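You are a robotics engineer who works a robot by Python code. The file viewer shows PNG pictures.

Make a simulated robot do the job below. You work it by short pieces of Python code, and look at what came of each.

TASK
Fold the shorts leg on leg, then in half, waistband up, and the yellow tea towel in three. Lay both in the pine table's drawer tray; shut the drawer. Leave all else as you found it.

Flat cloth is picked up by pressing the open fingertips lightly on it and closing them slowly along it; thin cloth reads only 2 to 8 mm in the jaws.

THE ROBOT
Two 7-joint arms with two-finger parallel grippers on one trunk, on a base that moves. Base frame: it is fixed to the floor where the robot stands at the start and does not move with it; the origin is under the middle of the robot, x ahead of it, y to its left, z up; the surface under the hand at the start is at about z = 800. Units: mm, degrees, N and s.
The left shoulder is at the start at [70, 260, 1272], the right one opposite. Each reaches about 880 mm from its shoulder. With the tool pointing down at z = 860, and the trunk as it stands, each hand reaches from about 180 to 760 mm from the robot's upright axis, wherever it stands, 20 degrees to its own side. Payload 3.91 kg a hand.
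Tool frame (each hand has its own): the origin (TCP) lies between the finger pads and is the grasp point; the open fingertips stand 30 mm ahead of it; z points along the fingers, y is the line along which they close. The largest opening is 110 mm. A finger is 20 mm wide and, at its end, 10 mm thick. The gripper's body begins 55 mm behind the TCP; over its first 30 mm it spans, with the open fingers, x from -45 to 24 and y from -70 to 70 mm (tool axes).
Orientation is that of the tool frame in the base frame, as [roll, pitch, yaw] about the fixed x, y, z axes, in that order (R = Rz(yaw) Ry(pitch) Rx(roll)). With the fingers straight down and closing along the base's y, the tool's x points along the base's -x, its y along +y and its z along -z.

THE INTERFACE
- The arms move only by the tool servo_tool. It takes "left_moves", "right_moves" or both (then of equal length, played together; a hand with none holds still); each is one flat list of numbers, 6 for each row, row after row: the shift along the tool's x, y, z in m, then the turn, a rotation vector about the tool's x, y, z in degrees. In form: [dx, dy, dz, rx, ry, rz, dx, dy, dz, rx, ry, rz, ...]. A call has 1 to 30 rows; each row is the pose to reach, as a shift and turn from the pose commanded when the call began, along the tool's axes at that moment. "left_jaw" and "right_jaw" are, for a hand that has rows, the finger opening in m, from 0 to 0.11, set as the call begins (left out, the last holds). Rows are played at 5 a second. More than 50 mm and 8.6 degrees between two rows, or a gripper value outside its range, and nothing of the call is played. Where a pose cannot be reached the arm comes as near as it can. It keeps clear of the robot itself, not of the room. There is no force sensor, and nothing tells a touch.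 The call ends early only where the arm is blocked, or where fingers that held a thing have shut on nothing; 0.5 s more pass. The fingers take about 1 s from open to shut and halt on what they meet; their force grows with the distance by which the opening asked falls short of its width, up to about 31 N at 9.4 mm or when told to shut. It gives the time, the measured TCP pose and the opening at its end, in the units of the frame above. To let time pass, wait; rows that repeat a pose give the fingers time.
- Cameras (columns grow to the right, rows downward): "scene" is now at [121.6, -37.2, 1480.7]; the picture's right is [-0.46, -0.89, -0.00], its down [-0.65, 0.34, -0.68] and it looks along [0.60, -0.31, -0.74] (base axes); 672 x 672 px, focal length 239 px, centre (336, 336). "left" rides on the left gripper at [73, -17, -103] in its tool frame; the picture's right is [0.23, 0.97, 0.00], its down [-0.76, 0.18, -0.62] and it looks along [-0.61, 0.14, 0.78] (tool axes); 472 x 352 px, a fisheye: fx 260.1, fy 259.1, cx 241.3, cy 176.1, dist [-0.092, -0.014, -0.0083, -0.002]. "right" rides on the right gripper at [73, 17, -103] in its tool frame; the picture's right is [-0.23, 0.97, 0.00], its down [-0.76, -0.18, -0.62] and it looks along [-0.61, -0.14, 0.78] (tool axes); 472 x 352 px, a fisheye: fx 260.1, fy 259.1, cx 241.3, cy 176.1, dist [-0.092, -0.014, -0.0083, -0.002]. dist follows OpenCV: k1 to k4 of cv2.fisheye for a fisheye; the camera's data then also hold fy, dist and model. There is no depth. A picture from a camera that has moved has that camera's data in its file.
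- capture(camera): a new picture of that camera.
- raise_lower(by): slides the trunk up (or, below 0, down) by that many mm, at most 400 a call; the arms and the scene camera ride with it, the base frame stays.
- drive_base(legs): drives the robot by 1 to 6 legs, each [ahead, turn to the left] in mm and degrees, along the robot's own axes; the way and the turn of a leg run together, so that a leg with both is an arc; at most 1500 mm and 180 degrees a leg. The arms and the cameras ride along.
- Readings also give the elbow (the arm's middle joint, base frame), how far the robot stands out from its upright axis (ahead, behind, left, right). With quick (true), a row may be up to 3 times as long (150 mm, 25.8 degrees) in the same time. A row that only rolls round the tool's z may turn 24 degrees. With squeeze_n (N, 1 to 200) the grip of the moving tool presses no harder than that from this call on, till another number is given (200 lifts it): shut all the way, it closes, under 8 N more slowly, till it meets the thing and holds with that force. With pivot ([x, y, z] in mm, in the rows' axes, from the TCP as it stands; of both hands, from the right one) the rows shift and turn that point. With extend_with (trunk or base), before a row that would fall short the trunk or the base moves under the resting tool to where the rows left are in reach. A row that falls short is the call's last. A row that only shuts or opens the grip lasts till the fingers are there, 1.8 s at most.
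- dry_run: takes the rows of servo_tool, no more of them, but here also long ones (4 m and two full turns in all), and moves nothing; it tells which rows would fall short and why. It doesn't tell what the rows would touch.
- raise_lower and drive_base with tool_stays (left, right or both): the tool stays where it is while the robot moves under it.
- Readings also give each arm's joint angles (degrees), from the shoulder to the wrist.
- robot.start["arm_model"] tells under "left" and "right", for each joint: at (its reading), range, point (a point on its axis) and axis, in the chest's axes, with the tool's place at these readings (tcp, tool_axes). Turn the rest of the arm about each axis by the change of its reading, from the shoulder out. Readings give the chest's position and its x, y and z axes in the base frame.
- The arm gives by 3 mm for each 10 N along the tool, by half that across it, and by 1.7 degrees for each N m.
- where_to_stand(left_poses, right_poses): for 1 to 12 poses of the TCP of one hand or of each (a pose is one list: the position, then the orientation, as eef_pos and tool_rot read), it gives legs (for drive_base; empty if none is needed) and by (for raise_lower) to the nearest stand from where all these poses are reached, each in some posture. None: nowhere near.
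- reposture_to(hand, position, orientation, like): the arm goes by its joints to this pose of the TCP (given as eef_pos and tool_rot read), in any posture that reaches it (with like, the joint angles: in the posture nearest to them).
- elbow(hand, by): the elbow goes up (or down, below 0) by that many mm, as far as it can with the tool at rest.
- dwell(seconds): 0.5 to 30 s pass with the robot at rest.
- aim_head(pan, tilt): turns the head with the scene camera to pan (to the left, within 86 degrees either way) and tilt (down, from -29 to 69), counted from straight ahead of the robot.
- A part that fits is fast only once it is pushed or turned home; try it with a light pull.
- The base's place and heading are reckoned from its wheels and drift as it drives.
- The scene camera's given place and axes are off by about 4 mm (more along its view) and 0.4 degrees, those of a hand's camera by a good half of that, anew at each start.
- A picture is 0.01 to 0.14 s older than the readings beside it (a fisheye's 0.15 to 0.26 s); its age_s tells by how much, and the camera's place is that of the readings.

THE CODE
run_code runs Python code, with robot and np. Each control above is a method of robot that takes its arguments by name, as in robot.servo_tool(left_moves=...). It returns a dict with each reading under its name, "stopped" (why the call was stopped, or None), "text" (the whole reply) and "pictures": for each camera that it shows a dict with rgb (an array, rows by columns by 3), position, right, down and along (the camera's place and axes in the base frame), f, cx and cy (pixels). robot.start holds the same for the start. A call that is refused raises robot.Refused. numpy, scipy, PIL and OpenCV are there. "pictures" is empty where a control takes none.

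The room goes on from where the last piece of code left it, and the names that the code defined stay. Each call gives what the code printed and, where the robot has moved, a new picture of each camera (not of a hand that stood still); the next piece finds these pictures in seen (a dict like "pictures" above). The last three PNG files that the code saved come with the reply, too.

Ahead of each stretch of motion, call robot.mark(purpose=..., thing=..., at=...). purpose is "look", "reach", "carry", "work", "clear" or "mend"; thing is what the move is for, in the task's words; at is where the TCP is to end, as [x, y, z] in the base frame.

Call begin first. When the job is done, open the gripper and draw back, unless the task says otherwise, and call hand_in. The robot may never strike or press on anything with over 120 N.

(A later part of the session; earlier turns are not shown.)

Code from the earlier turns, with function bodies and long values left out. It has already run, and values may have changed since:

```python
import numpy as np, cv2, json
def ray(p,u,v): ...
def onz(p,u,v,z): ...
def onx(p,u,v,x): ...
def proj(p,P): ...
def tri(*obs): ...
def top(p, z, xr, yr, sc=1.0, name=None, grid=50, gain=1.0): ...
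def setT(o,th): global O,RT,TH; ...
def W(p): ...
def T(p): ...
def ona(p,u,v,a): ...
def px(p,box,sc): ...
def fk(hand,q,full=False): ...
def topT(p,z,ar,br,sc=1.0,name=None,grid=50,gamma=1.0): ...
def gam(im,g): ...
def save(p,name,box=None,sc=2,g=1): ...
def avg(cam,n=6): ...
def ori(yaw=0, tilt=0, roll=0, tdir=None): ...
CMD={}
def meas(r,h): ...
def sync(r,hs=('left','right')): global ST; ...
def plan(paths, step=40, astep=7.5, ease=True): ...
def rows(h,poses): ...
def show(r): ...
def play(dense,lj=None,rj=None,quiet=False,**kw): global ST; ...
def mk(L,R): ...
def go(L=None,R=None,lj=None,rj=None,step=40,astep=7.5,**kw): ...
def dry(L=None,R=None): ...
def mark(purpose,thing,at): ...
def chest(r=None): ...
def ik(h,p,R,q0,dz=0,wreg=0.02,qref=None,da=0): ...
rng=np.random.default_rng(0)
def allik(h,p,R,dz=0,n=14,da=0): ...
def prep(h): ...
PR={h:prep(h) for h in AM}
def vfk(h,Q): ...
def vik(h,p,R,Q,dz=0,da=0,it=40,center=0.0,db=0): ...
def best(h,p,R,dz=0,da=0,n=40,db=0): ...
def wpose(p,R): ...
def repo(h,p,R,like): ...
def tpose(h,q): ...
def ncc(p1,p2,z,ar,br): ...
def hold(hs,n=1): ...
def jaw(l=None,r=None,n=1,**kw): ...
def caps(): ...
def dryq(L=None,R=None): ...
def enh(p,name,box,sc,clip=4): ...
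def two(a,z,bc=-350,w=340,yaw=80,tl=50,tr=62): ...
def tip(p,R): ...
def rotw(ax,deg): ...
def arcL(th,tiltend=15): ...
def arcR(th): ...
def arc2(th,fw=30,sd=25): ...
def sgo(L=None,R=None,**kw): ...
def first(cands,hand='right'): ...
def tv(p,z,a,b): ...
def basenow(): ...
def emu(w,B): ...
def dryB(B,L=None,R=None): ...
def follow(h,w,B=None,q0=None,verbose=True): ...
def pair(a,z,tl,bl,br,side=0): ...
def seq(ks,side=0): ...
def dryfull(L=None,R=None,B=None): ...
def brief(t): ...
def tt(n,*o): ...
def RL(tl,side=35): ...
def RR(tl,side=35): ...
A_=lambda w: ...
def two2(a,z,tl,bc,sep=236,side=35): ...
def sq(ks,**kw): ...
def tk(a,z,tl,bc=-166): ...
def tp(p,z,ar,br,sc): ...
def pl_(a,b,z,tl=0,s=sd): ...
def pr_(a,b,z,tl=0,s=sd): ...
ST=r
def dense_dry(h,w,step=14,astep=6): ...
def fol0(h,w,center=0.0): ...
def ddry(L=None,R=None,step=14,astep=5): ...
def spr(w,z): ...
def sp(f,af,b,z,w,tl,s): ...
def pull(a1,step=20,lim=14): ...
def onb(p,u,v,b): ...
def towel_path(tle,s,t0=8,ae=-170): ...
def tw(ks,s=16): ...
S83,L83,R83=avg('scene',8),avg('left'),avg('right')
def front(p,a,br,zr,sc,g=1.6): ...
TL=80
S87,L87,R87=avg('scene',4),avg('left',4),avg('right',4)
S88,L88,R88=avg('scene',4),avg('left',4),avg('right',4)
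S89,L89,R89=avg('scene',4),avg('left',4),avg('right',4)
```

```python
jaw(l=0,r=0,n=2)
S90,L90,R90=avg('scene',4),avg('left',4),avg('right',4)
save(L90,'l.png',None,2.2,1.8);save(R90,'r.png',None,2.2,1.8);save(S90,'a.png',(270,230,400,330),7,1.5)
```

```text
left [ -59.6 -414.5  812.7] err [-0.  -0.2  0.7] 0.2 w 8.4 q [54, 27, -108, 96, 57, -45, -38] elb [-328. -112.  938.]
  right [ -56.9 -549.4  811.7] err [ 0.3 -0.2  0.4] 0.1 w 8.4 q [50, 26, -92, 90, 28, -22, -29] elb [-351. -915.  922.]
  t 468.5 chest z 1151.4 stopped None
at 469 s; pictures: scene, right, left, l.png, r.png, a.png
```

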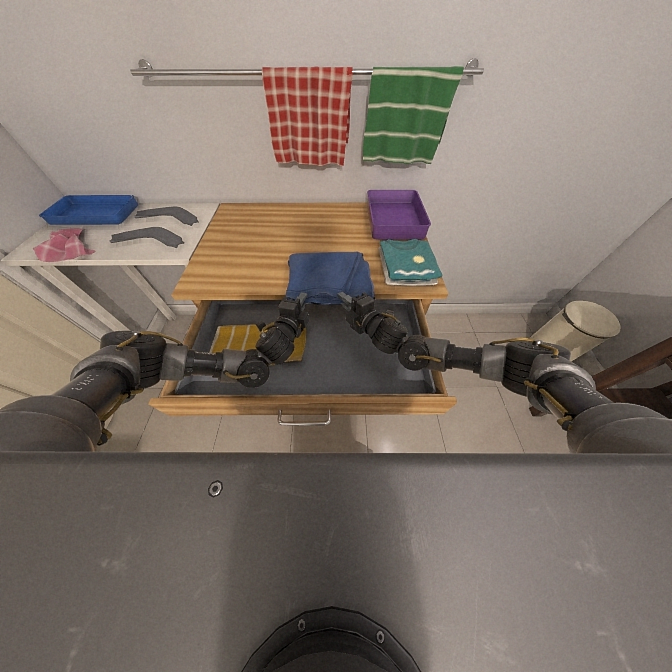

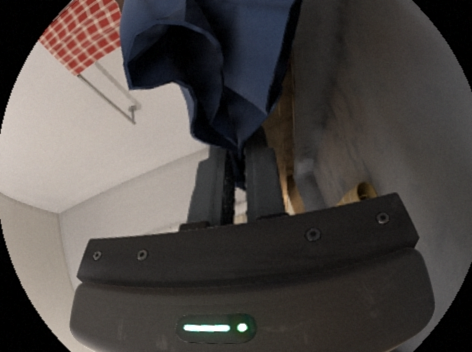

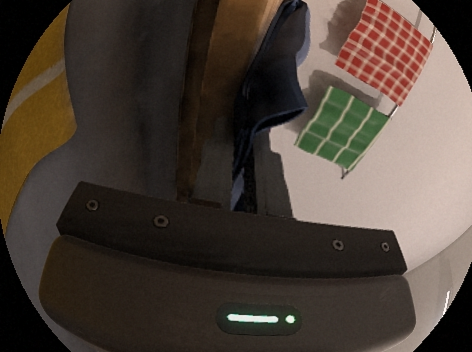

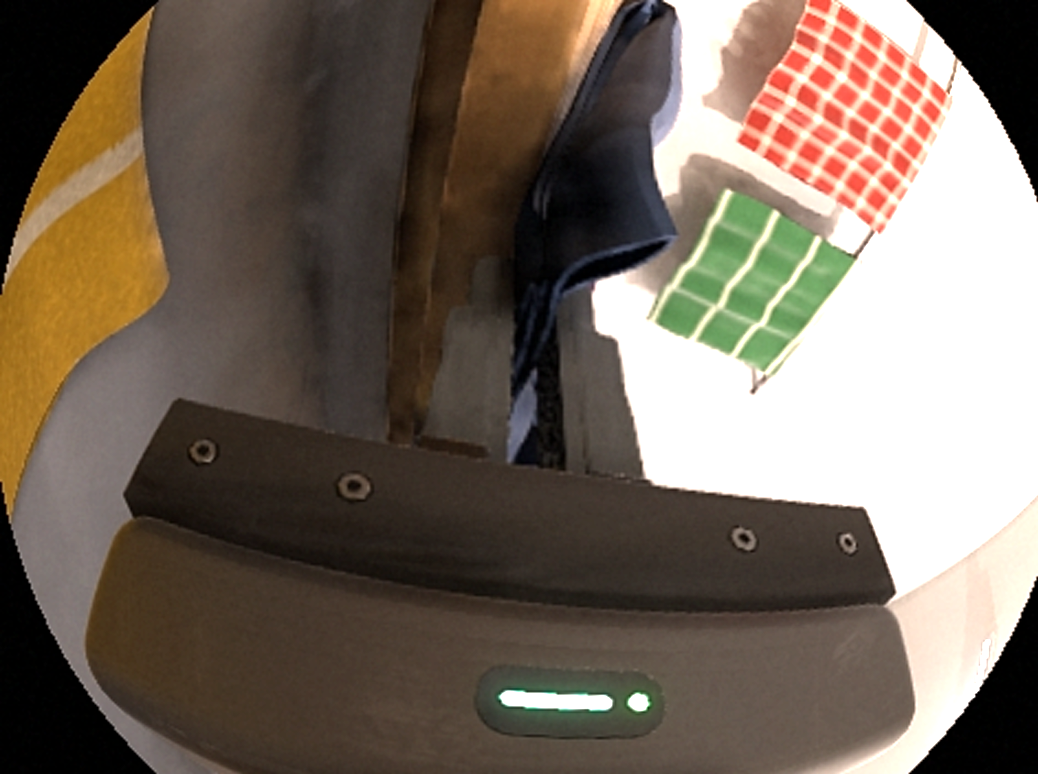

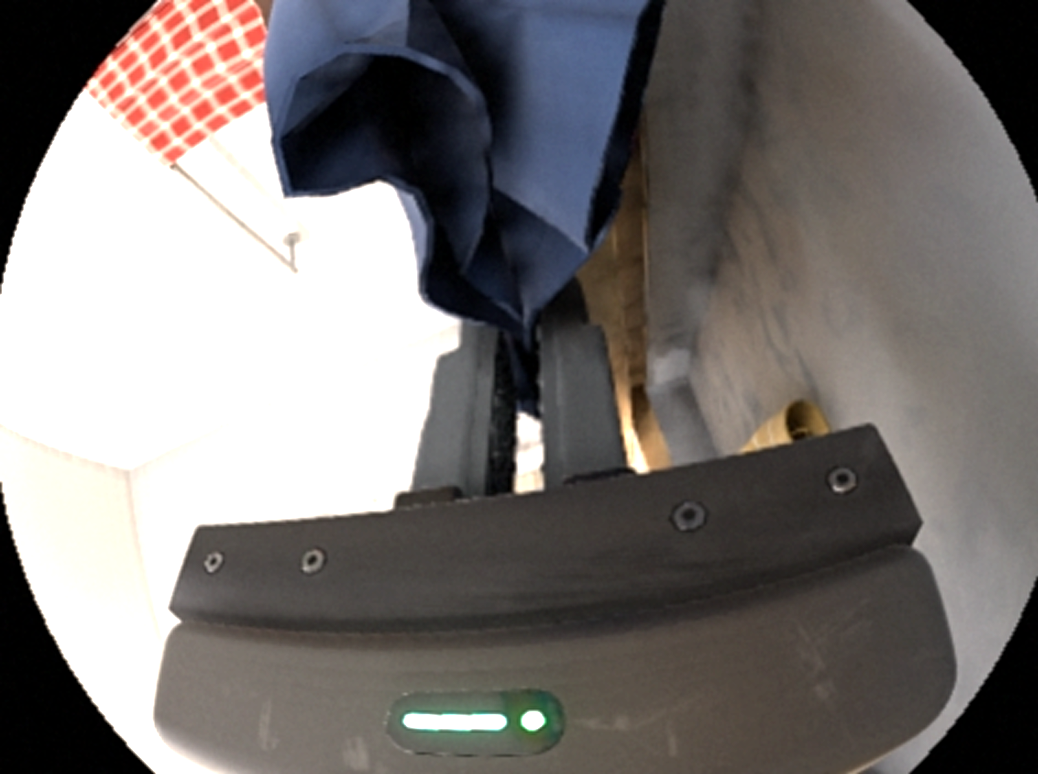

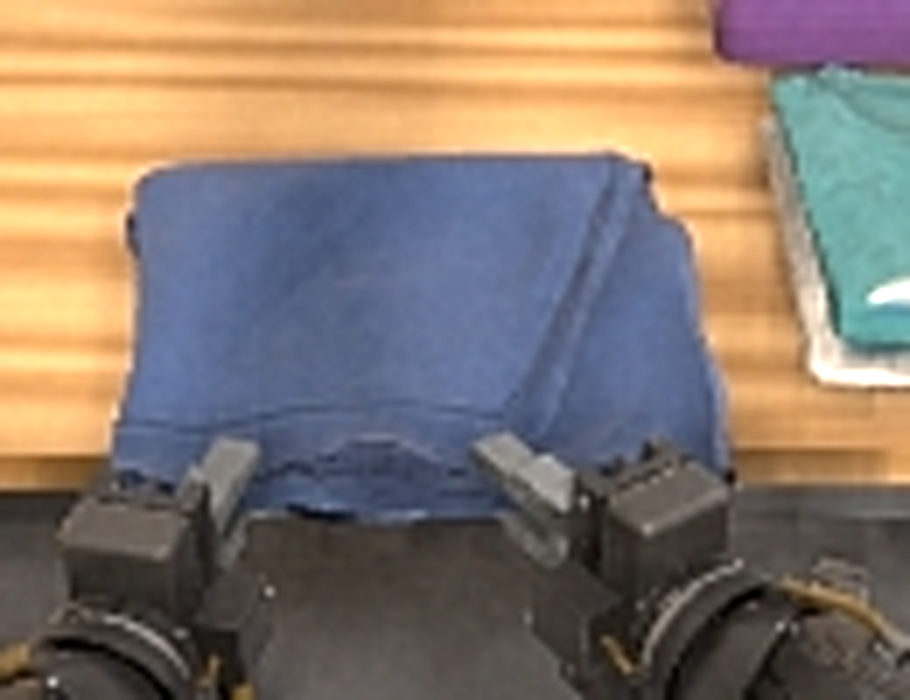

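```python
def sh(ks): return dict(L=[pl_(a,-422+db,z,t,15) for a,z,t,db in ks],R=[pr_(a-2,-532+db,z,t,35) for a,z,t,db in ks])
ks=[(-42,830,76,0),(-72,895,62,-18),(-95,935,50,-50),(-106,942,47,-85)]
k2=[(-150,905,47,-85),(-180,850,47,-85),(-192,790,45,-85),(-205,730,42,-85)]
w=sh(ks+k2);print(ddry(step=25,astep=6,**w),fol0('left',w['L'],0.1),fol0('right',w['R'],0.1))
w=sh(ks);t=ddry(step=15,astep=5,**w);assert t[0].startswith('every')
go(step=[10,16,14,12],astep=5,**w)
S91,L91,R91=avg('scene',4),avg('left',4),avg('right',4)
save(L91,'l.png',None,2,1.8);save(R91,'r.png',None,2,1.8);save(S91,'a.png',(270,220,450,370),5,1.5)
```

```text
('every row is in reach', 23) ('min elbow z 815 margin 4 err 0', [37, 22, -77, 116, -12, -79, 1]) ('min elbow z 925 margin 14 err 0', [37, 45, -76, 118, -13, -37, 2])
  left [-127.1 -499.8  961.8] err [ 0.1 -0.6  0. ] 0.3 w 8.4 q [32, -4, -33, 120, 0, -101, -59] elb [-390. -302.  845.]
  right [-125.8 -634.5  958.3] err [ 0.2 -0.3 -0.5] 0.1 w 8.4 q [79, 45, -83, 122, -39, -30, 41] elb [ -338. -1024.  1099.]
  t 473.8 chest z 1151.1 stopped None
at 475 s; pictures: scene, right, left, l.png, r.png, a.png
```

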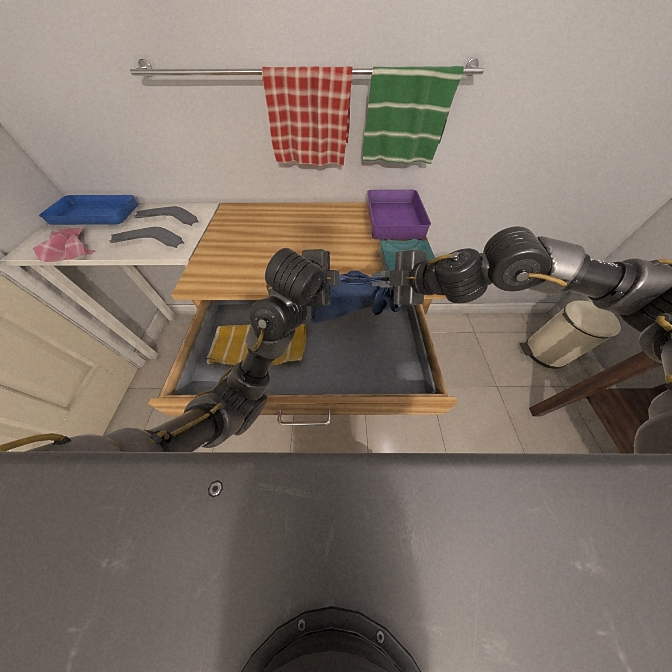

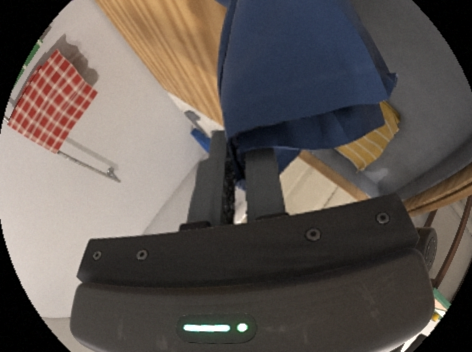

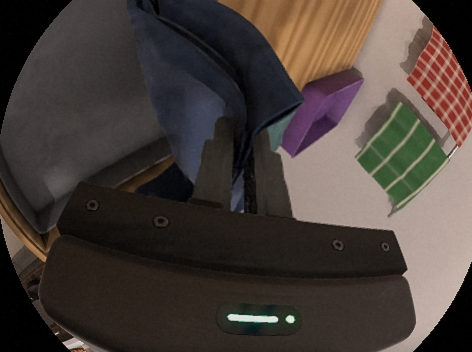

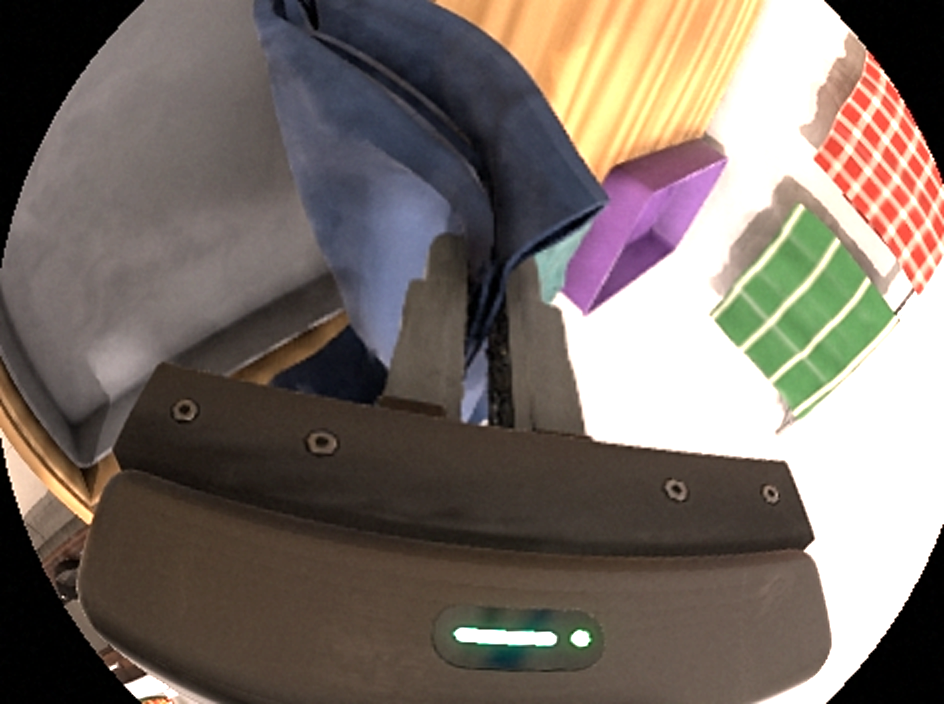

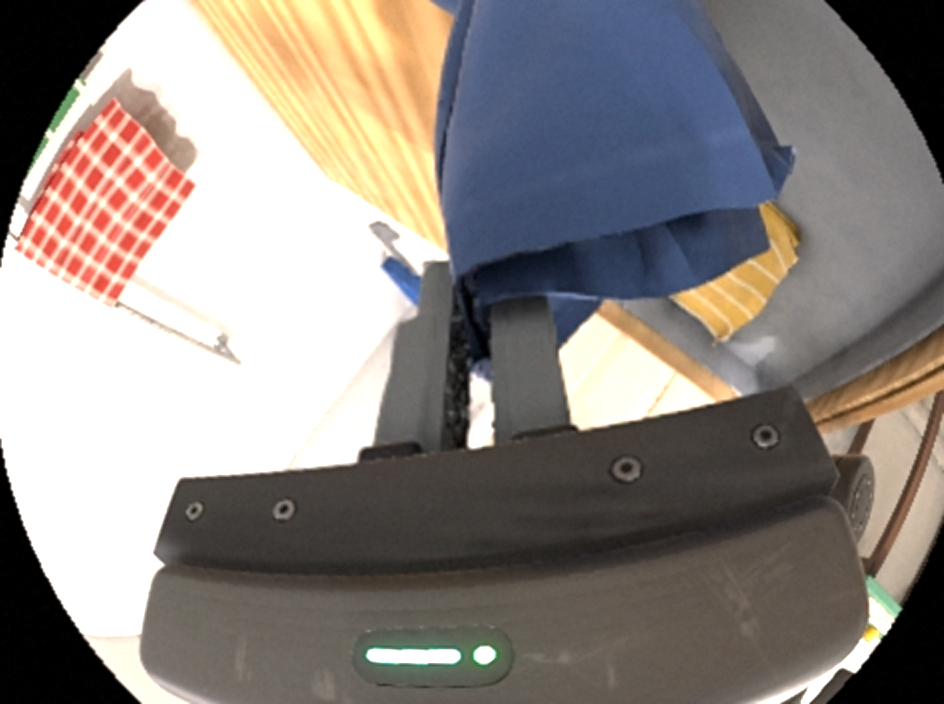

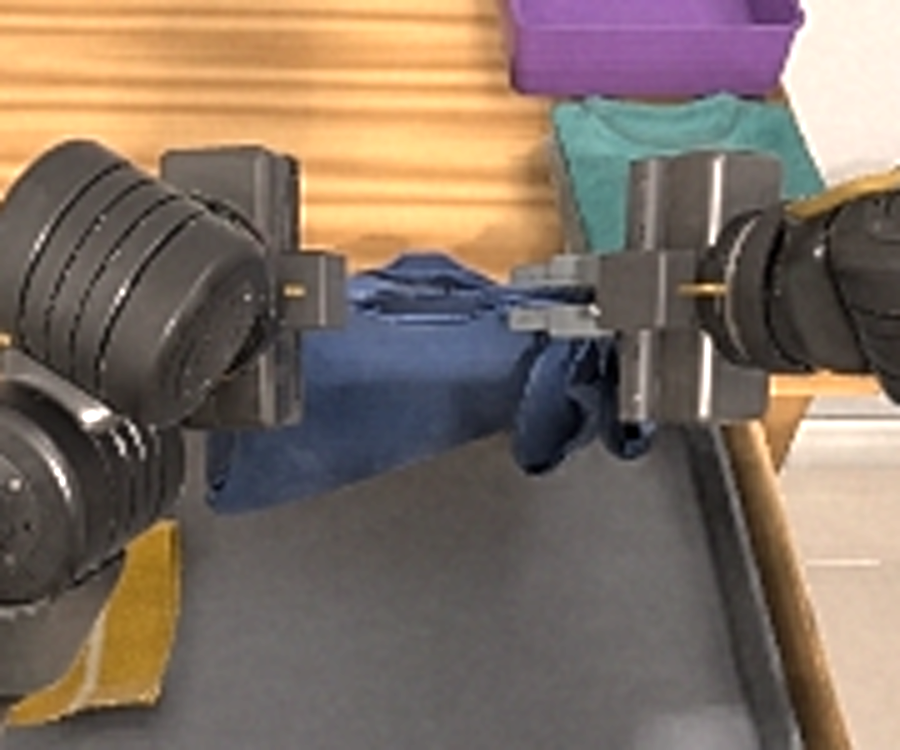

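```python
def sols(h,p,R,n=150):
    rg=PR[h][5];Q,e,m,el=vik(h,p,R,rng.uniform(rg[:,0],rg[:,1],(n,7)),it=60)
    ok=np.where(e<1.5)[0];o=ok[np.argsort(el[ok,2])];last=None
    for i in o:
        if last is None or np.abs(Q[i]-last).max()>14: print('   ',Q[i].round().astype(int),'m %.0f'%m[i],el[i].round());last=Q[i]
print('now');sols('left',*CMD['left'])
for a,z,t,s in((-106,942,47,25),(-80,950,60,25),(-60,950,25,15)):
    print(a,z,t,s);sols('left',*pl_(a,-507,z,t,s),80)
fl3=px(L83,(0,0),2);fr3=px(R83,(0,0),2)
print([T(onz(*fl3(*uv),694)).round() for uv in[(200,100),(215,200),(243,310),(520,297)]],[T(onz(*fl3(*uv),748)).round() for uv in[(160,60),(180,200),(237,355)]])
print([T(onz(*fr3(*uv),748)).round() for uv in[(810,60),(780,200),(720,320)]],[T(onz(*fr3(*uv),700)).round() for uv in[(448,250),(595,255)]])
```

```text
now
    [  28  -11  -24  119  -17 -102  -53] m 12 [-409. -338.  840.]
    [  27  -18  -13  119  -36 -102  -47] m 5 [-424. -381.  845.]
    [  35   -1  -40  119   13 -102  -63] m 13 [-374. -280.  854.]
    [  40    4  -50  119   31 -102  -69] m 13 [-349. -254.  874.]
    [  46    8  -61  118   48 -103  -74] m 12 [-323. -235.  901.]
    [  54   10  -72  118   66 -105  -79] m 10 [-296. -222.  938.]
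    [  62   11  -83  116   82 -108  -83] m 2 [-272. -218.  978.]
    [ 93  12 -91 116 -84 -46  97] m 0 [-231. -210. 1168.]
    [ 105   10 -108  117  -67  -42  100] m 17 [-241. -225. 1241.]
    [ 124   -3 -135  119  -39  -37  109] m 12 [-285. -300. 1344.]
-106 942 47 25
    [ 28  -9 -31 120  35 -98 -97] m 14 [-410. -329.  837.]
    [ 22 -22 -12 121  -3 -98 -84] m 1 [-451. -402.  840.]
    [  30   -6  -35  120   43  -99 -100] m 16 [-398. -315.  841.]
    [ 22 -23 -10 121  -6 -98 -83] m 0 [-453. -408.  842.]
    [  40    2  -51  119   71 -101 -108] m 13 [-350. -269.  874.]
    [ 75  20 -69 118 -79 -50  70] m 5 [-252. -154. 1065.]
    [ 86  22 -86 119 -65 -47  74] m 19 [-245. -144. 1130.]
    [  96   21 -100  120  -54  -45   77] m 24 [-245. -149. 1186.]
    [ 107   18 -115  120  -41  -43   81] m 24 [-250. -169. 1245.]
    [ 123    4 -142  121  -16  -41   89] m 5 [-277. -248. 1337.]
-80 950 60 25
    [ 19 -21 -11 120  -5 -81 -89] m 2 [-470. -396.  828.]
    [ 21 -21  -3 119 -38 -81 -62] m 2 [-456. -392.  833.]
    [  21  -22  -21  119   37  -81 -124] m 1 [-462. -406.  836.]
    [  22  -23  -22  118   52  -81 -137] m 0 [-455. -414.  844.]
    [ 28 -16   0 117 -77 -80 -21] m 7 [-410. -362.  847.]
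    [ 42   8 -29 117 -76 -71  17] m 8 [-336. -222.  889.]
    [ 52  17 -46 118 -67 -67  28] m 17 [-305. -169.  939.]
    [ 70  25 -73 118 -53 -62  42] m 26 [-268. -128. 1039.]
    [ 88  25 -97 119 -40 -59  54] m 25 [-250. -129. 1134.]
    [ 100   21 -114  119  -31  -58   62] m 25 [-246. -152. 1201.]
    [ 110   14 -129  119  -21  -56   70] m 18 [-250. -191. 1261.]
    [ 119    3 -145  120  -10  -56   79] m 2 [-266. -254. 1315.]
-60 950 25 15
    [ 89  12 -75  89 -84 -21  71] m 0 [-231. -210. 1155.]
    [ 99  13 -91  92 -71 -13  76] m 13 [-236. -203. 1207.]
    [ 109   11 -109   94  -56   -5   82] m 28 [-248. -213. 1266.]
    [ 118    7 -125   96  -41    0   89] m 22 [-266. -238. 1314.]
    [ 125    1 -139   98  -26    3   96] m 8 [-286. -273. 1351.]
[array([-324., -531.,  694.]), array([-327., -626.,  694.]), array([-331., -775.,  694.]), array([ -56., -779.,  694.])] [array([-326., -465.,  748.]), array([-330., -570.,  748.]), array([-331., -765.,  748.])]
[array([-332., -683.,  748.]), array([-334., -565.,  748.]), array([-322., -389.,  748.])] [array([ -67., -415.,  700.]), array([-204., -410.,  700.])]
at 475 s; pictures: none, as the robot has not moved
```

```python
def trace(h,w,center=0.0,q0=None):
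    q=np.array([ST[h+'_joint angles'] if q0 is None else q0],float);d=plan({h:w},12,3)[h]
    for i,(p,Rm) in enumerate(d):
        q,e,m,el=vik(h,p,Rm,q,it=14,center=center)
        if i%2 or i==len(d)-1: print('    ',q[0].round().astype(int),'e %.0f'%e[0],el[0].round())
for w in([pl_(-90,-507,942,66,15)],[pl_(-90,-507,942,62,22)],[pl_(-90,-507,942,68,10)],[pl_(-70,-490,942,66,15)]):
    print(dryq(L=w));trace('left',w,0.05)
    
```

```text
every row is in reach
     [ 33   1 -38 120  -1 -95 -52] e 0 [-384. -269.  846.]
     [ 37   8 -47 121  -3 -90 -41] e 0 [-365. -223.  861.]
     [ 48  18 -63 121  -4 -85 -21] e 0 [-323. -167.  916.]
     [ 58  22 -76 121  -4 -84  -8] e 0 [-294. -146.  966.]
every row is in reach
     [ 30  -2 -34 121   1 -94 -61] e 0 [-400. -289.  836.]
     [ 27  -1 -34 121   1 -87 -62] e 0 [-413. -278.  827.]
     [ 24   0 -32 121   0 -79 -65] e 0 [-428. -272.  818.]
every row is in reach
     [ 34   2 -40 120  -1 -97 -49] e 0 [-376. -263.  851.]
     [ 40  10 -51 120  -4 -93 -35] e 0 [-350. -217.  875.]
     [ 51  17 -65 120  -8 -91 -15] e 0 [-312. -176.  927.]
     [ 65  20 -83 119 -12 -91   5] e 0 [-274. -161.  997.]
every row is in reach
     [ 32   0 -37 120   0 -95 -55] e 0 [-386. -272.  844.]
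     [ 35   7 -43 120  -1 -88 -47] e 0 [-374. -229.  854.]
     [ 44  17 -57 119   0 -82 -32] e 0 [-340. -169.  895.]
     [ 53  23 -70 119   4 -80 -23] e 0 [-314. -139.  940.]
at 475 s; pictures: scene
```

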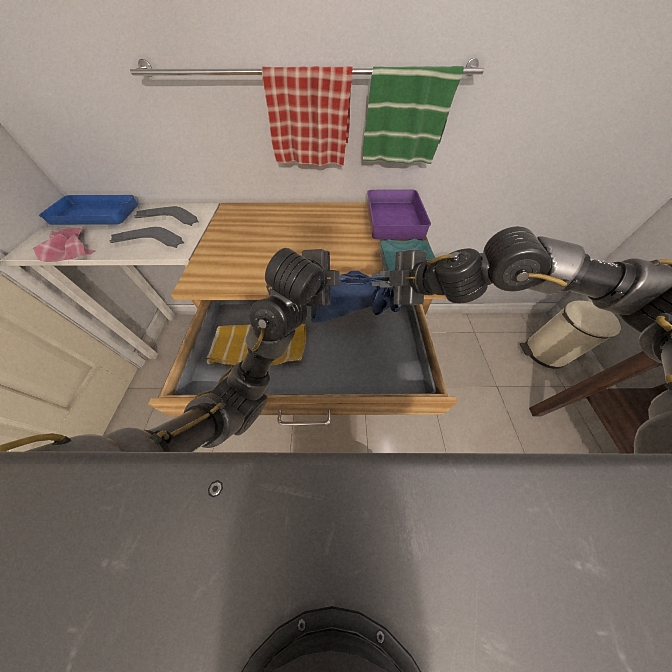

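```python
mark('mend','shorts',[-115,-560,958])
go(L=[pl_(-88,-507,942,66,15)],R=[pr_(-90,-617,942,47,35)],step=10,astep=4)
r=robot.elbow(hand='left',by=220);ST=r;show(r)
S92=avg('scene',4);save(S92,'a.png',(270,220,450,370),5,1.5)
```

```text
left [-113.9 -500.4  952.1] err [ 0.5 -1.2 -1.7] 0.3 w 8.4 q [57, 21, -75, 120, -5, -84, -9] elb [-297. -148.  961.]
  right [-107.6 -634.5  958.5] err [ 0.3 -0.3 -0.3] 0.1 w 8.4 q [79, 44, -82, 118, -38, -28, 39] elb [ -333. -1018.  1098.]
  t 477.2 chest z 1151.0 stopped None
  left [-114.6 -500.   953.5] err [-0.2 -0.8 -0.3] 0.2 w 8.4 q [64, 20, -93, 120, 44, -84, -41] elb [-279. -159.  986.]
  right [-107.8 -634.4  958.8] err [ 0.1 -0.2  0. ] 0.1 w 8.4 q [79, 44, -82, 119, -38, -28, 39] elb [ -333. -1018.  1098.]
  t 480.0 chest z 1149.9 stopped None
at 480 s; pictures: scene, right, left, a.png
```

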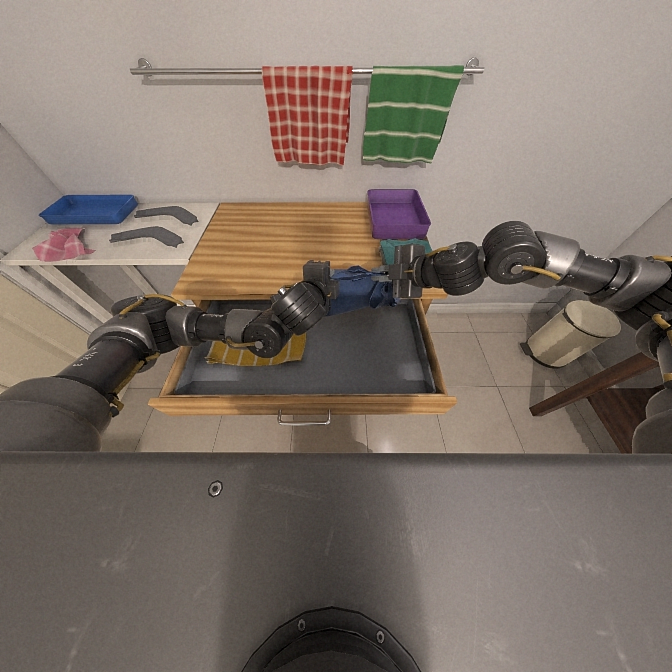

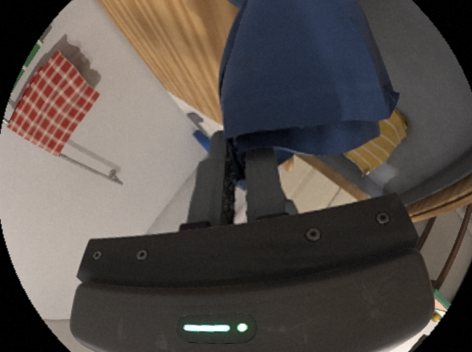

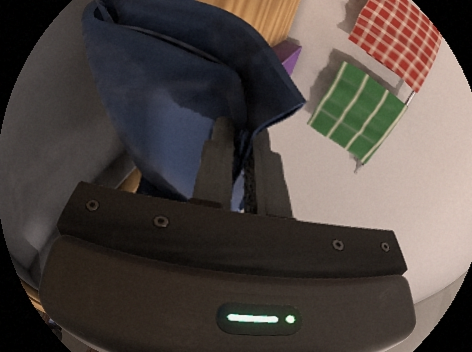

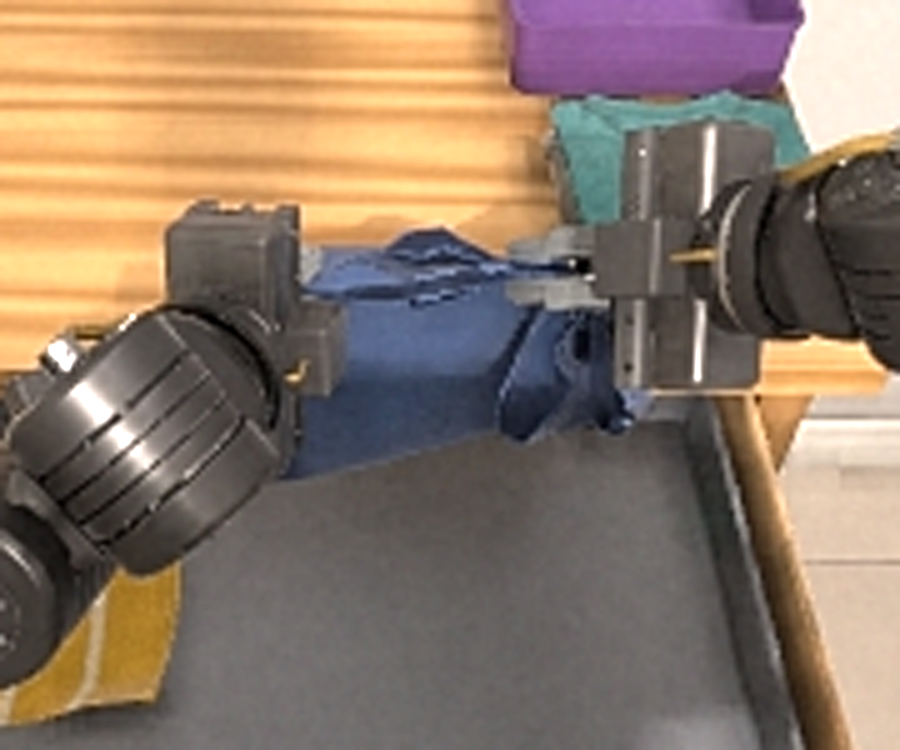

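```python
sols('left',*CMD['left'],n=200)
for w in([pl_(-88,-507,942,64,26),pl_(-88,-507,942,45,30),pl_(-80,-507,942,25,22)],[pl_(-70,-507,942,66,22),pl_(-60,-507,942,50,26),pl_(-60,-507,942,25,20)],[pl_(-88,-507,942,70,28),pl_(-88,-507,942,50,34),pl_(-80,-507,942,25,25)]):
    print(dense_dry('left',w,14,4));trace('left',w,0.05)
```

```text
[  23  -18  -39  118   74  -65 -143] m 5 [-451. -388.  832.]
    [ 51  10 -49 117 -84 -86  43] m 0 [-302. -217.  929.]
    [ 52  13 -53 118 -69 -85  34] m 15 [-300. -195.  936.]
    [ 53  16 -58 119 -53 -84  23] m 25 [-300. -177.  941.]
    [ 54  19 -64 120 -35 -84  11] m 24 [-300. -161.  948.]
    [ 56  21 -70 120 -19 -84   0] m 24 [-299. -152.  955.]
    [ 58  22 -75 120  -4 -84  -9] m 24 [-296. -147.  962.]
    [ 59  22 -81 120  10 -84 -19] m 24 [-292. -146.  969.]
    [ 62  21 -89 120  32 -84 -33] m 24 [-284. -152.  980.]
    [ 65  19 -97 119  54 -84 -48] m 25 [-274. -166.  992.]
    [  68   15 -104  118   75  -85  -62] m 9 [-264. -187. 1005.]
    [  97    5 -110  117  -84  -69  112] m 0 [-230. -258. 1186.]
    [ 114   -8 -134  119  -65  -63  125] m 13 [-261. -335. 1278.]
('every row is in reach', 14)
     [ 33  11 -52 121  24 -76 -66] e 0 [-385. -211.  846.]
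     [ 16 -19  -8 121 -25 -75 -73] e 0 [-482. -380.  815.]
     [ 27 -23   9 117 -84 -80 -25] e 4 [-425. -399.  852.]
     [ 28 -23   8 113 -84 -81 -22] e 23 [-417. -399.  857.]
     [  25  -22  -15  117   30  -96 -113] e 0 [-435. -402.  847.]
     [  30  -18  -19  115   34 -102 -109] e 0 [-409. -380.  853.]
     [  34  -14  -22  112   36 -107 -103] e 0 [-384. -360.  863.]
     [  38  -12  -24  108   37 -112  -99] e 0 [-364. -350.  876.]
     [  39  -14  -21  105   28 -115  -92] e 0 [-358. -362.  887.]
     [  38  -23   -7  104    1 -115  -79] e 3 [-374. -408.  894.]
('every row is in reach', 14)
     [ 35  12 -53 119  23 -75 -63] e 0 [-375. -204.  855.]
     [ 24  -3 -25 118 -10 -75 -63] e 0 [-429. -290.  817.]
     [ 22 -18  -8 116 -26 -81 -68] e 0 [-446. -377.  831.]
     [ 24 -23 -10 114   5 -88 -96] e 0 [-443. -408.  846.]
     [ 28 -21 -13 112  16 -94 -99] e 0 [-419. -395.  854.]
     [  32  -18  -16  109   20 -100  -96] e 0 [-395. -379.  863.]
     [  36  -16  -18  106   23 -105  -93] e 0 [-374. -370.  875.]
     [  40  -15  -20  103   25 -110  -91] e 0 [-356. -365.  889.]
     [  43  -15  -20   99   27 -115  -90] e 0 [-341. -363.  904.]
('every row is in reach', 17)
     [ 45  19 -69 121  30 -75 -53] e 0 [-340. -161.  898.]
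     [ 33  16 -48 121   0 -67 -44] e 0 [-389. -174.  850.]
     [ 34  16 -40 121 -26 -64 -24] e 0 [-382. -169.  857.]
     [ 39  15 -34 119 -56 -63   3] e 0 [-353. -176.  879.]
     [ 46  16 -35 117 -70 -57  23] e 0 [-325. -170.  911.]
     [ 52  19 -40 115 -74 -50  34] e 0 [-303. -155.  946.]
     [ 61  20 -49 112 -77 -45  47] e 0 [-278. -148.  994.]
     [ 70  21 -57 109 -77 -38  56] e 0 [-261. -146. 1039.]
     [ 77  21 -65 105 -76 -31  62] e 0 [-250. -149. 1079.]
     [ 83  20 -71 101 -75 -23  67] e 0 [-243. -155. 1114.]
     [ 85  20 -74  99 -74 -19  68] e 0 [-241. -160. 1130.]
at 480 s; pictures: scene
```

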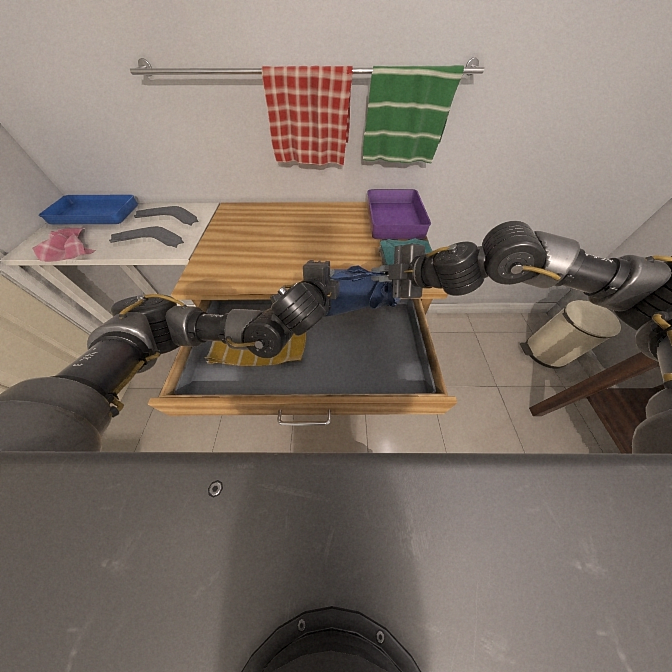

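```python
for a,z,t,s in((-80,942,74,26),(-70,930,72,22),(-70,930,80,22)):
    print(a,z,t,s);sols('left',*pl_(a,-507,z,t,s),160)
    trace('left',[pl_(a,-507,z,t,s)],0.05)
```

```text
-80 942 74 26
    [ 15  -7 -22 120  -6 -60 -79] m 16 [-485. -310.  796.]
    [ 22   7 -36 120   3 -60 -67] m 24 [-441. -230.  810.]
    [ 10 -22  -7 120 -16 -61 -91] m 1 [-517. -399.  812.]
    [ 23   8 -37 120   4 -60 -66] m 24 [-437. -224.  812.]
    [ 10 -22  -7 120 -17 -61 -92] m 1 [-518. -401.  813.]
    [ 24   9 -39 120   5 -60 -64] m 24 [-431. -215.  816.]
    [ 34  18 -54 120  14 -61 -54] m 24 [-387. -161.  856.]
    [ 53  27 -81 119  26 -62 -37] m 25 [-322. -114.  943.]
    [  70   27 -103  119   34  -64  -24] m 25 [-279. -111. 1024.]
    [  85   23 -123  119   40  -66  -12] m 24 [-252. -133. 1099.]
    [ 101   12 -147  119   47  -70    9] m 0 [-235. -200. 1196.]
     [ 56  22 -85 120  38 -75 -45] e 0 [-305. -144.  949.]
     [ 51  25 -78 120  27 -66 -42] e 0 [-326. -127.  929.]
     [ 50  26 -77 119  24 -62 -40] e 0 [-330. -118.  929.]
-70 930 72 22
    [ 16  -8 -27 117  12 -61 -92] m 15 [-482. -322.  799.]
    [  11  -23  -14  117    4  -60 -106] m 0 [-518. -406.  815.]
    [ 27   9 -47 117  21 -63 -71] m 27 [-416. -218.  824.]
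    [ 42  20 -68 117  27 -65 -53] m 27 [-353. -153.  887.]
    [ 55  24 -84 117  30 -66 -39] m 27 [-313. -129.  946.]
    [ 67  26 -99 117  31 -68 -25] m 27 [-281. -123. 1006.]
    [  81   23 -116  117   30  -70   -6] m 27 [-253. -135. 1083.]
    [  93   18 -130  117   25  -72   14] m 17 [-239. -163. 1150.]
    [ 100   13 -137  117   18  -72   30] m 10 [-236. -193. 1195.]
    [ 110    2 -147  117    3  -73   61] m 0 [-244. -259. 1256.]
     [ 56  22 -85 118  38 -75 -45] e 0 [-304. -147.  949.]
     [ 51  24 -79 117  30 -66 -42] e 0 [-323. -134.  930.]
-70 930 80 22
    [ 13  -7 -27 116  10 -49 -93] m 16 [-501. -312.  791.]
    [ 20   5 -42 116  23 -50 -84] m 28 [-456. -242.  802.]
    [   8  -20  -14  116   -2  -49 -102] m 3 [-534. -388.  803.]
    [ 21   6 -43 116  23 -50 -83] m 28 [-454. -240.  803.]
    [   8  -20  -14  116   -2  -49 -102] m 3 [-534. -389.  804.]
    [ 23   8 -47 116  26 -51 -81] m 28 [-440. -223.  811.]
    [ 35  17 -65 115  39 -53 -71] m 29 [-384. -172.  854.]
    [ 45  21 -80 115  48 -55 -64] m 29 [-344. -151.  897.]
    [ 55  22 -94 114  56 -58 -57] m 28 [-310. -143.  942.]
    [  69   20 -113  113   66  -62  -48] m 18 [-271. -153. 1006.]
    [  89    8 -147  112   83  -71  -29] m 0 [-231. -225. 1119.]
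    [ 106  -16 -147  112  -79  -83  146] m 0 [-257. -378. 1221.]
    [ 108  -13 -147  114  -62  -83  128] m 0 [-255. -362. 1237.]
     [  74   20 -110  118   49  -78  -32] e 0 [-259. -154. 1037.]
     [  80   17 -124  116   66  -73  -36] e 0 [-247. -172. 1066.]
     [  74   18 -122  113   70  -64  -43] e 0 [-257. -164. 1035.]
at 480 s; pictures: none, as the robot has not moved
```

```python
go(L=[pl_(-72,-507,938,71,24)],R=[pr_(-74,-617,938,45,35)],step=8,astep=3)
r=robot.elbow(hand='left',by=float(1190-T(ST['left_elbow'])[2]));ST=r;show(r)
w=[pl_(-60,-507,938,50,26),pl_(-50,-507,935,25,20)]
print(dense_dry('left',w,14,4));trace('left',w,0.05)
S93=avg('scene',4);save(S93,'a.png',(270,220,450,370),5,1.5)
```

```text
left [ -97.5 -495.8  946. ] err [ 0.4 -1.  -0.9] 0.3 w 8.4 q [39, 20, -59, 118, 12, -65, -46] elb [-363. -155.  877.]
  right [ -91.  -634.2  955.3] err [ 0.4 -0.  -0.1] 0.2 w 8.4 q [80, 43, -82, 114, -39, -25, 39] elb [ -327. -1012.  1099.]
  t 481.2 chest z 1149.7 stopped None
  left [ -97.5 -494.3  945.9] err [ 0.4  0.5 -1. ] 0.2 w 8.4 q [99, 17, -133, 118, 16, -69, 27] elb [-239. -171. 1187.]
  right [ -90.9 -633.4  955.1] err [ 0.5  0.8 -0.3] 0.2 w 8.4 q [80, 43, -82, 114, -39, -25, 39] elb [ -327. -1012.  1099.]
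  t 483.9 chest z 1149.5 stopped None
('every row is in reach', 13)
     [  93   23 -115  118  -12  -64   39] e 0 [-246. -137. 1155.]
     [  92   24 -107  116  -28  -58   50] e 0 [-247. -133. 1153.]
     [  93   24 -103  114  -37  -51   57] e 0 [-247. -134. 1158.]
     [  93   24 -100  112  -42  -43   61] e 0 [-247. -134. 1164.]
     [ 95  22 -98 108 -49 -36  66] e 0 [-245. -144. 1174.]
     [ 96  21 -97 105 -53 -29  69] e 0 [-243. -154. 1183.]
     [ 97  19 -96 100 -57 -22  71] e 0 [-241. -165. 1191.]
     [ 98  17 -96  95 -60 -14  72] e 0 [-239. -177. 1198.]
     [ 99  16 -96  92 -61 -11  72] e 0 [-238. -183. 1202.]
at 488 s; pictures: scene, right, left, a.png
```

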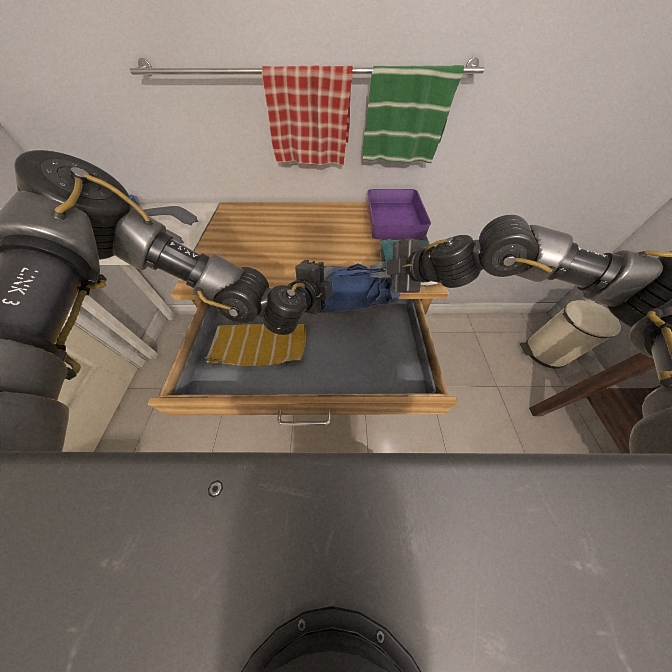

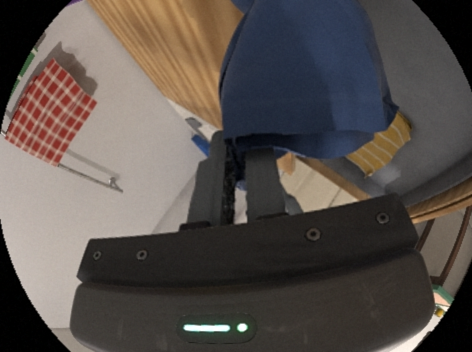

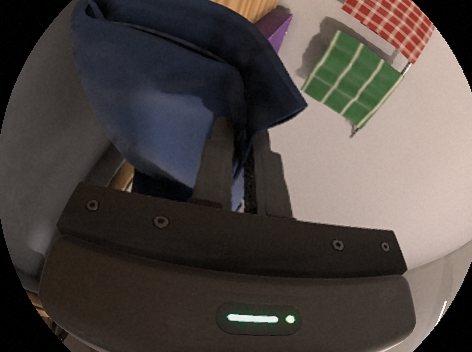

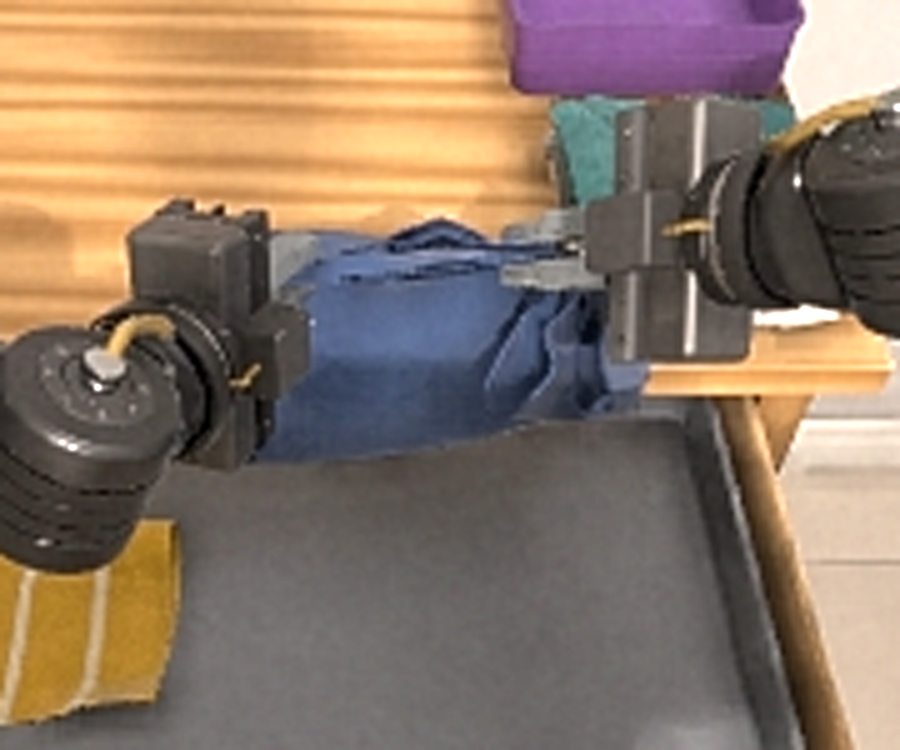

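```python
mark('carry','shorts',[-235,-565,755])
wl=[pl_(-62,-507,937,50,26),pl_(-48,-507,935,15,18)];wr=[pr_(-63,-617,937,33,35),pr_(-48,-617,935,10,35)]
t=ddry(wl,wr,14,5);print(t);assert t[0].startswith('every')
go(L=wl,R=wr,step=14,astep=5)
S94,L94,R94=avg('scene',4),avg('left',4),avg('right',4)
save(L94,'l.png',None,2,1.8);save(R94,'r.png',None,2,1.8);save(S94,'a.png',(270,220,450,370),5,1.5)
```

```text
('every row is in reach', 13)
  left [ -55.6 -498.1  963. ] err [-0.2 -0.4  0.4] 0.2 w 8.4 q [105, 11, -106, 82, -57, 8, 74] elb [-241. -215. 1241.]
  right [ -52.3 -634.3  959.2] err [-0.  -0.1 -0. ] 0.2 w 8.4 q [90, 29, -83, 81, -63, 13, 51] elb [-275. -937. 1152.]
  t 492.6 chest z 1150.0 stopped None
at 493 s; pictures: scene, right, left, l.png, r.png, a.png
```

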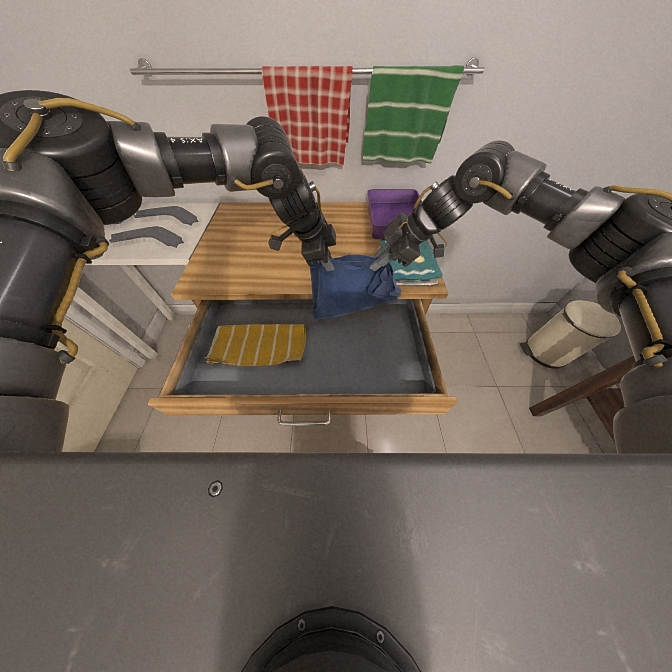

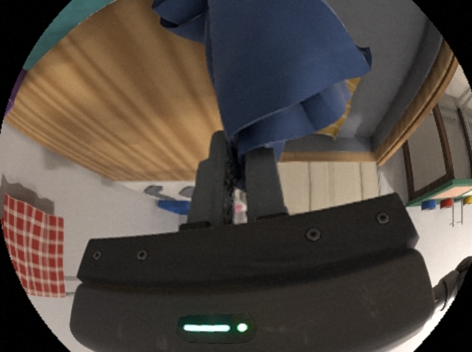

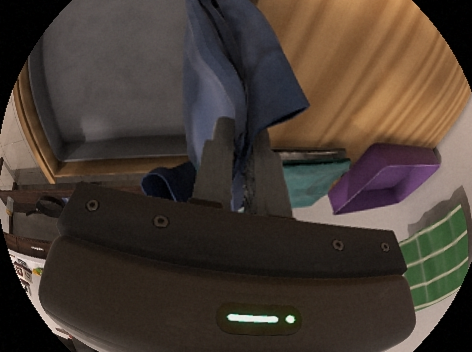

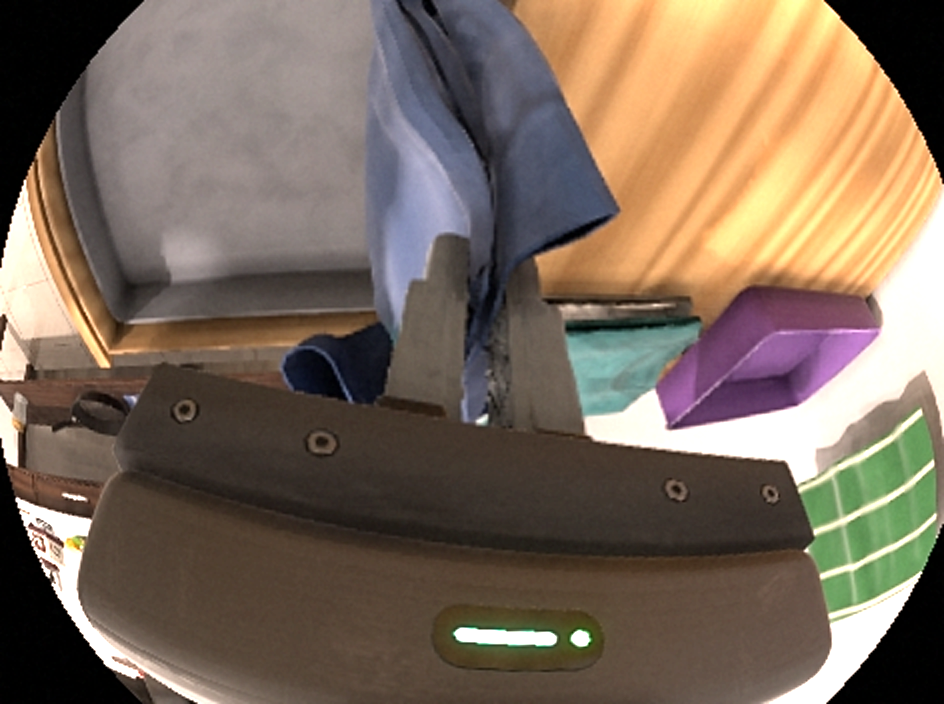

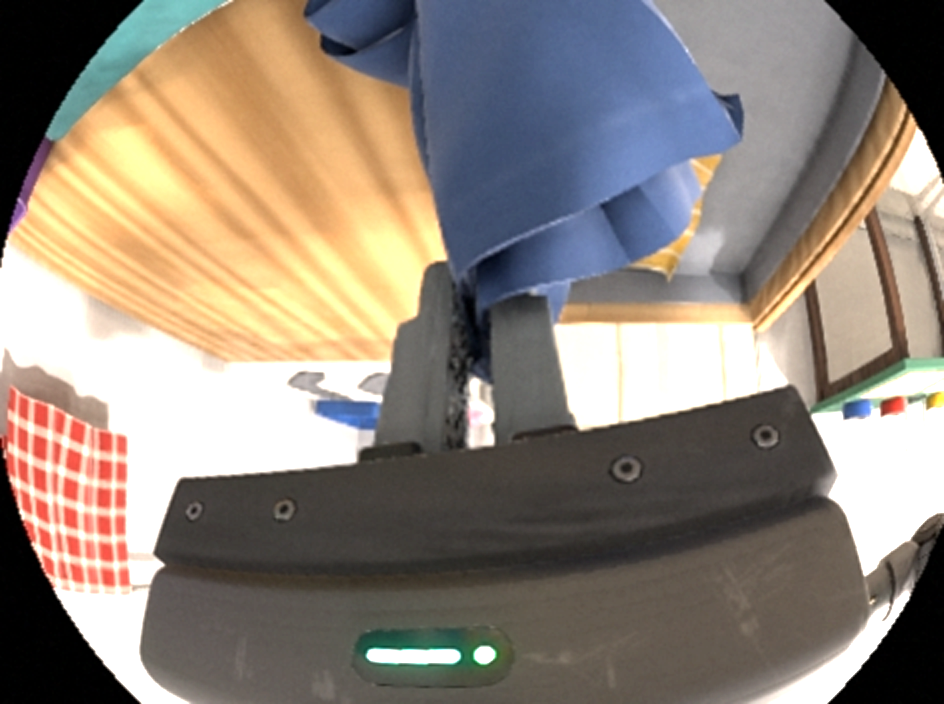

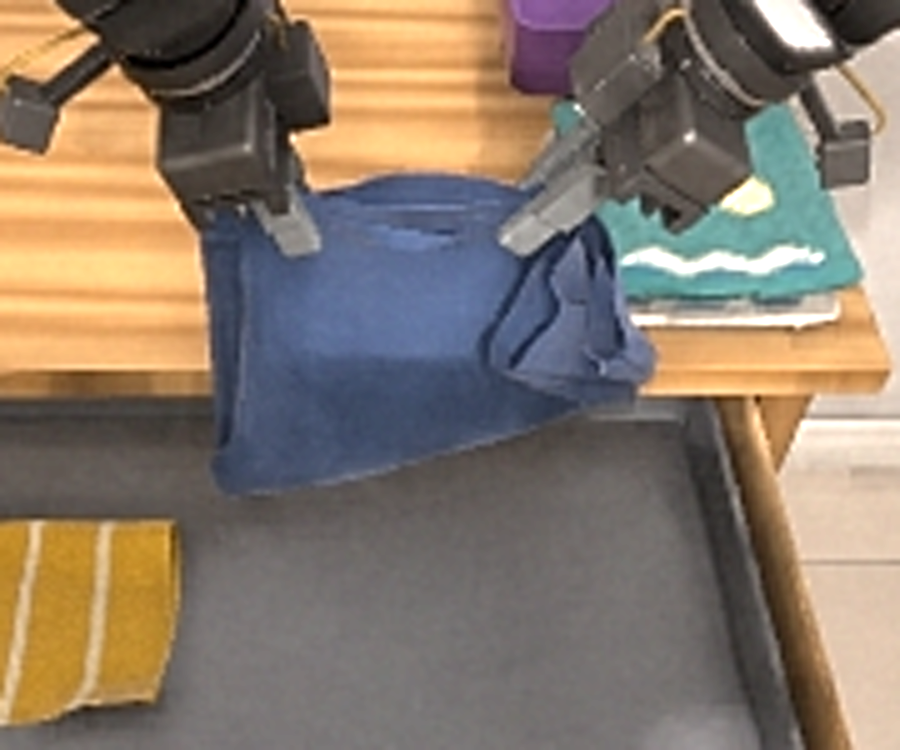

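```python
wl=[pl_(-105,-507,985,12,16)];wr=[pr_(-102,-619,988,5,25)]
t=ddry(wl,wr,14,5);print(t);assert t[0].startswith('every')
go(L=wl,R=wr,step=12,astep=5)
S95,L95,R95=avg('scene',4),avg('left',4),avg('right',4)
save(L95,'l.png',None,2,1.8);save(R95,'r.png',None,2,1.8);save(S95,'a.png',(270,220,450,370),5,1.5)
```

```text
('every row is in reach', 6)
  left [-110.9 -499.8 1012.6] err [ 0.1 -1.1 -0.6] 0.3 w 8.4 q [112, 12, -102, 93, -63, 11, 84] elb [-255. -208. 1283.]
  right [-104.1 -632.4 1014.7] err [ 0.2 -0.8 -0.4] 0.2 w 8.4 q [102, 28, -89, 91, -71, 17, 67] elb [-279. -927. 1224.]
  t 494.9 chest z 1150.1 stopped None
at 499 s; pictures: scene, right, left, l.png, r.png, a.png
```

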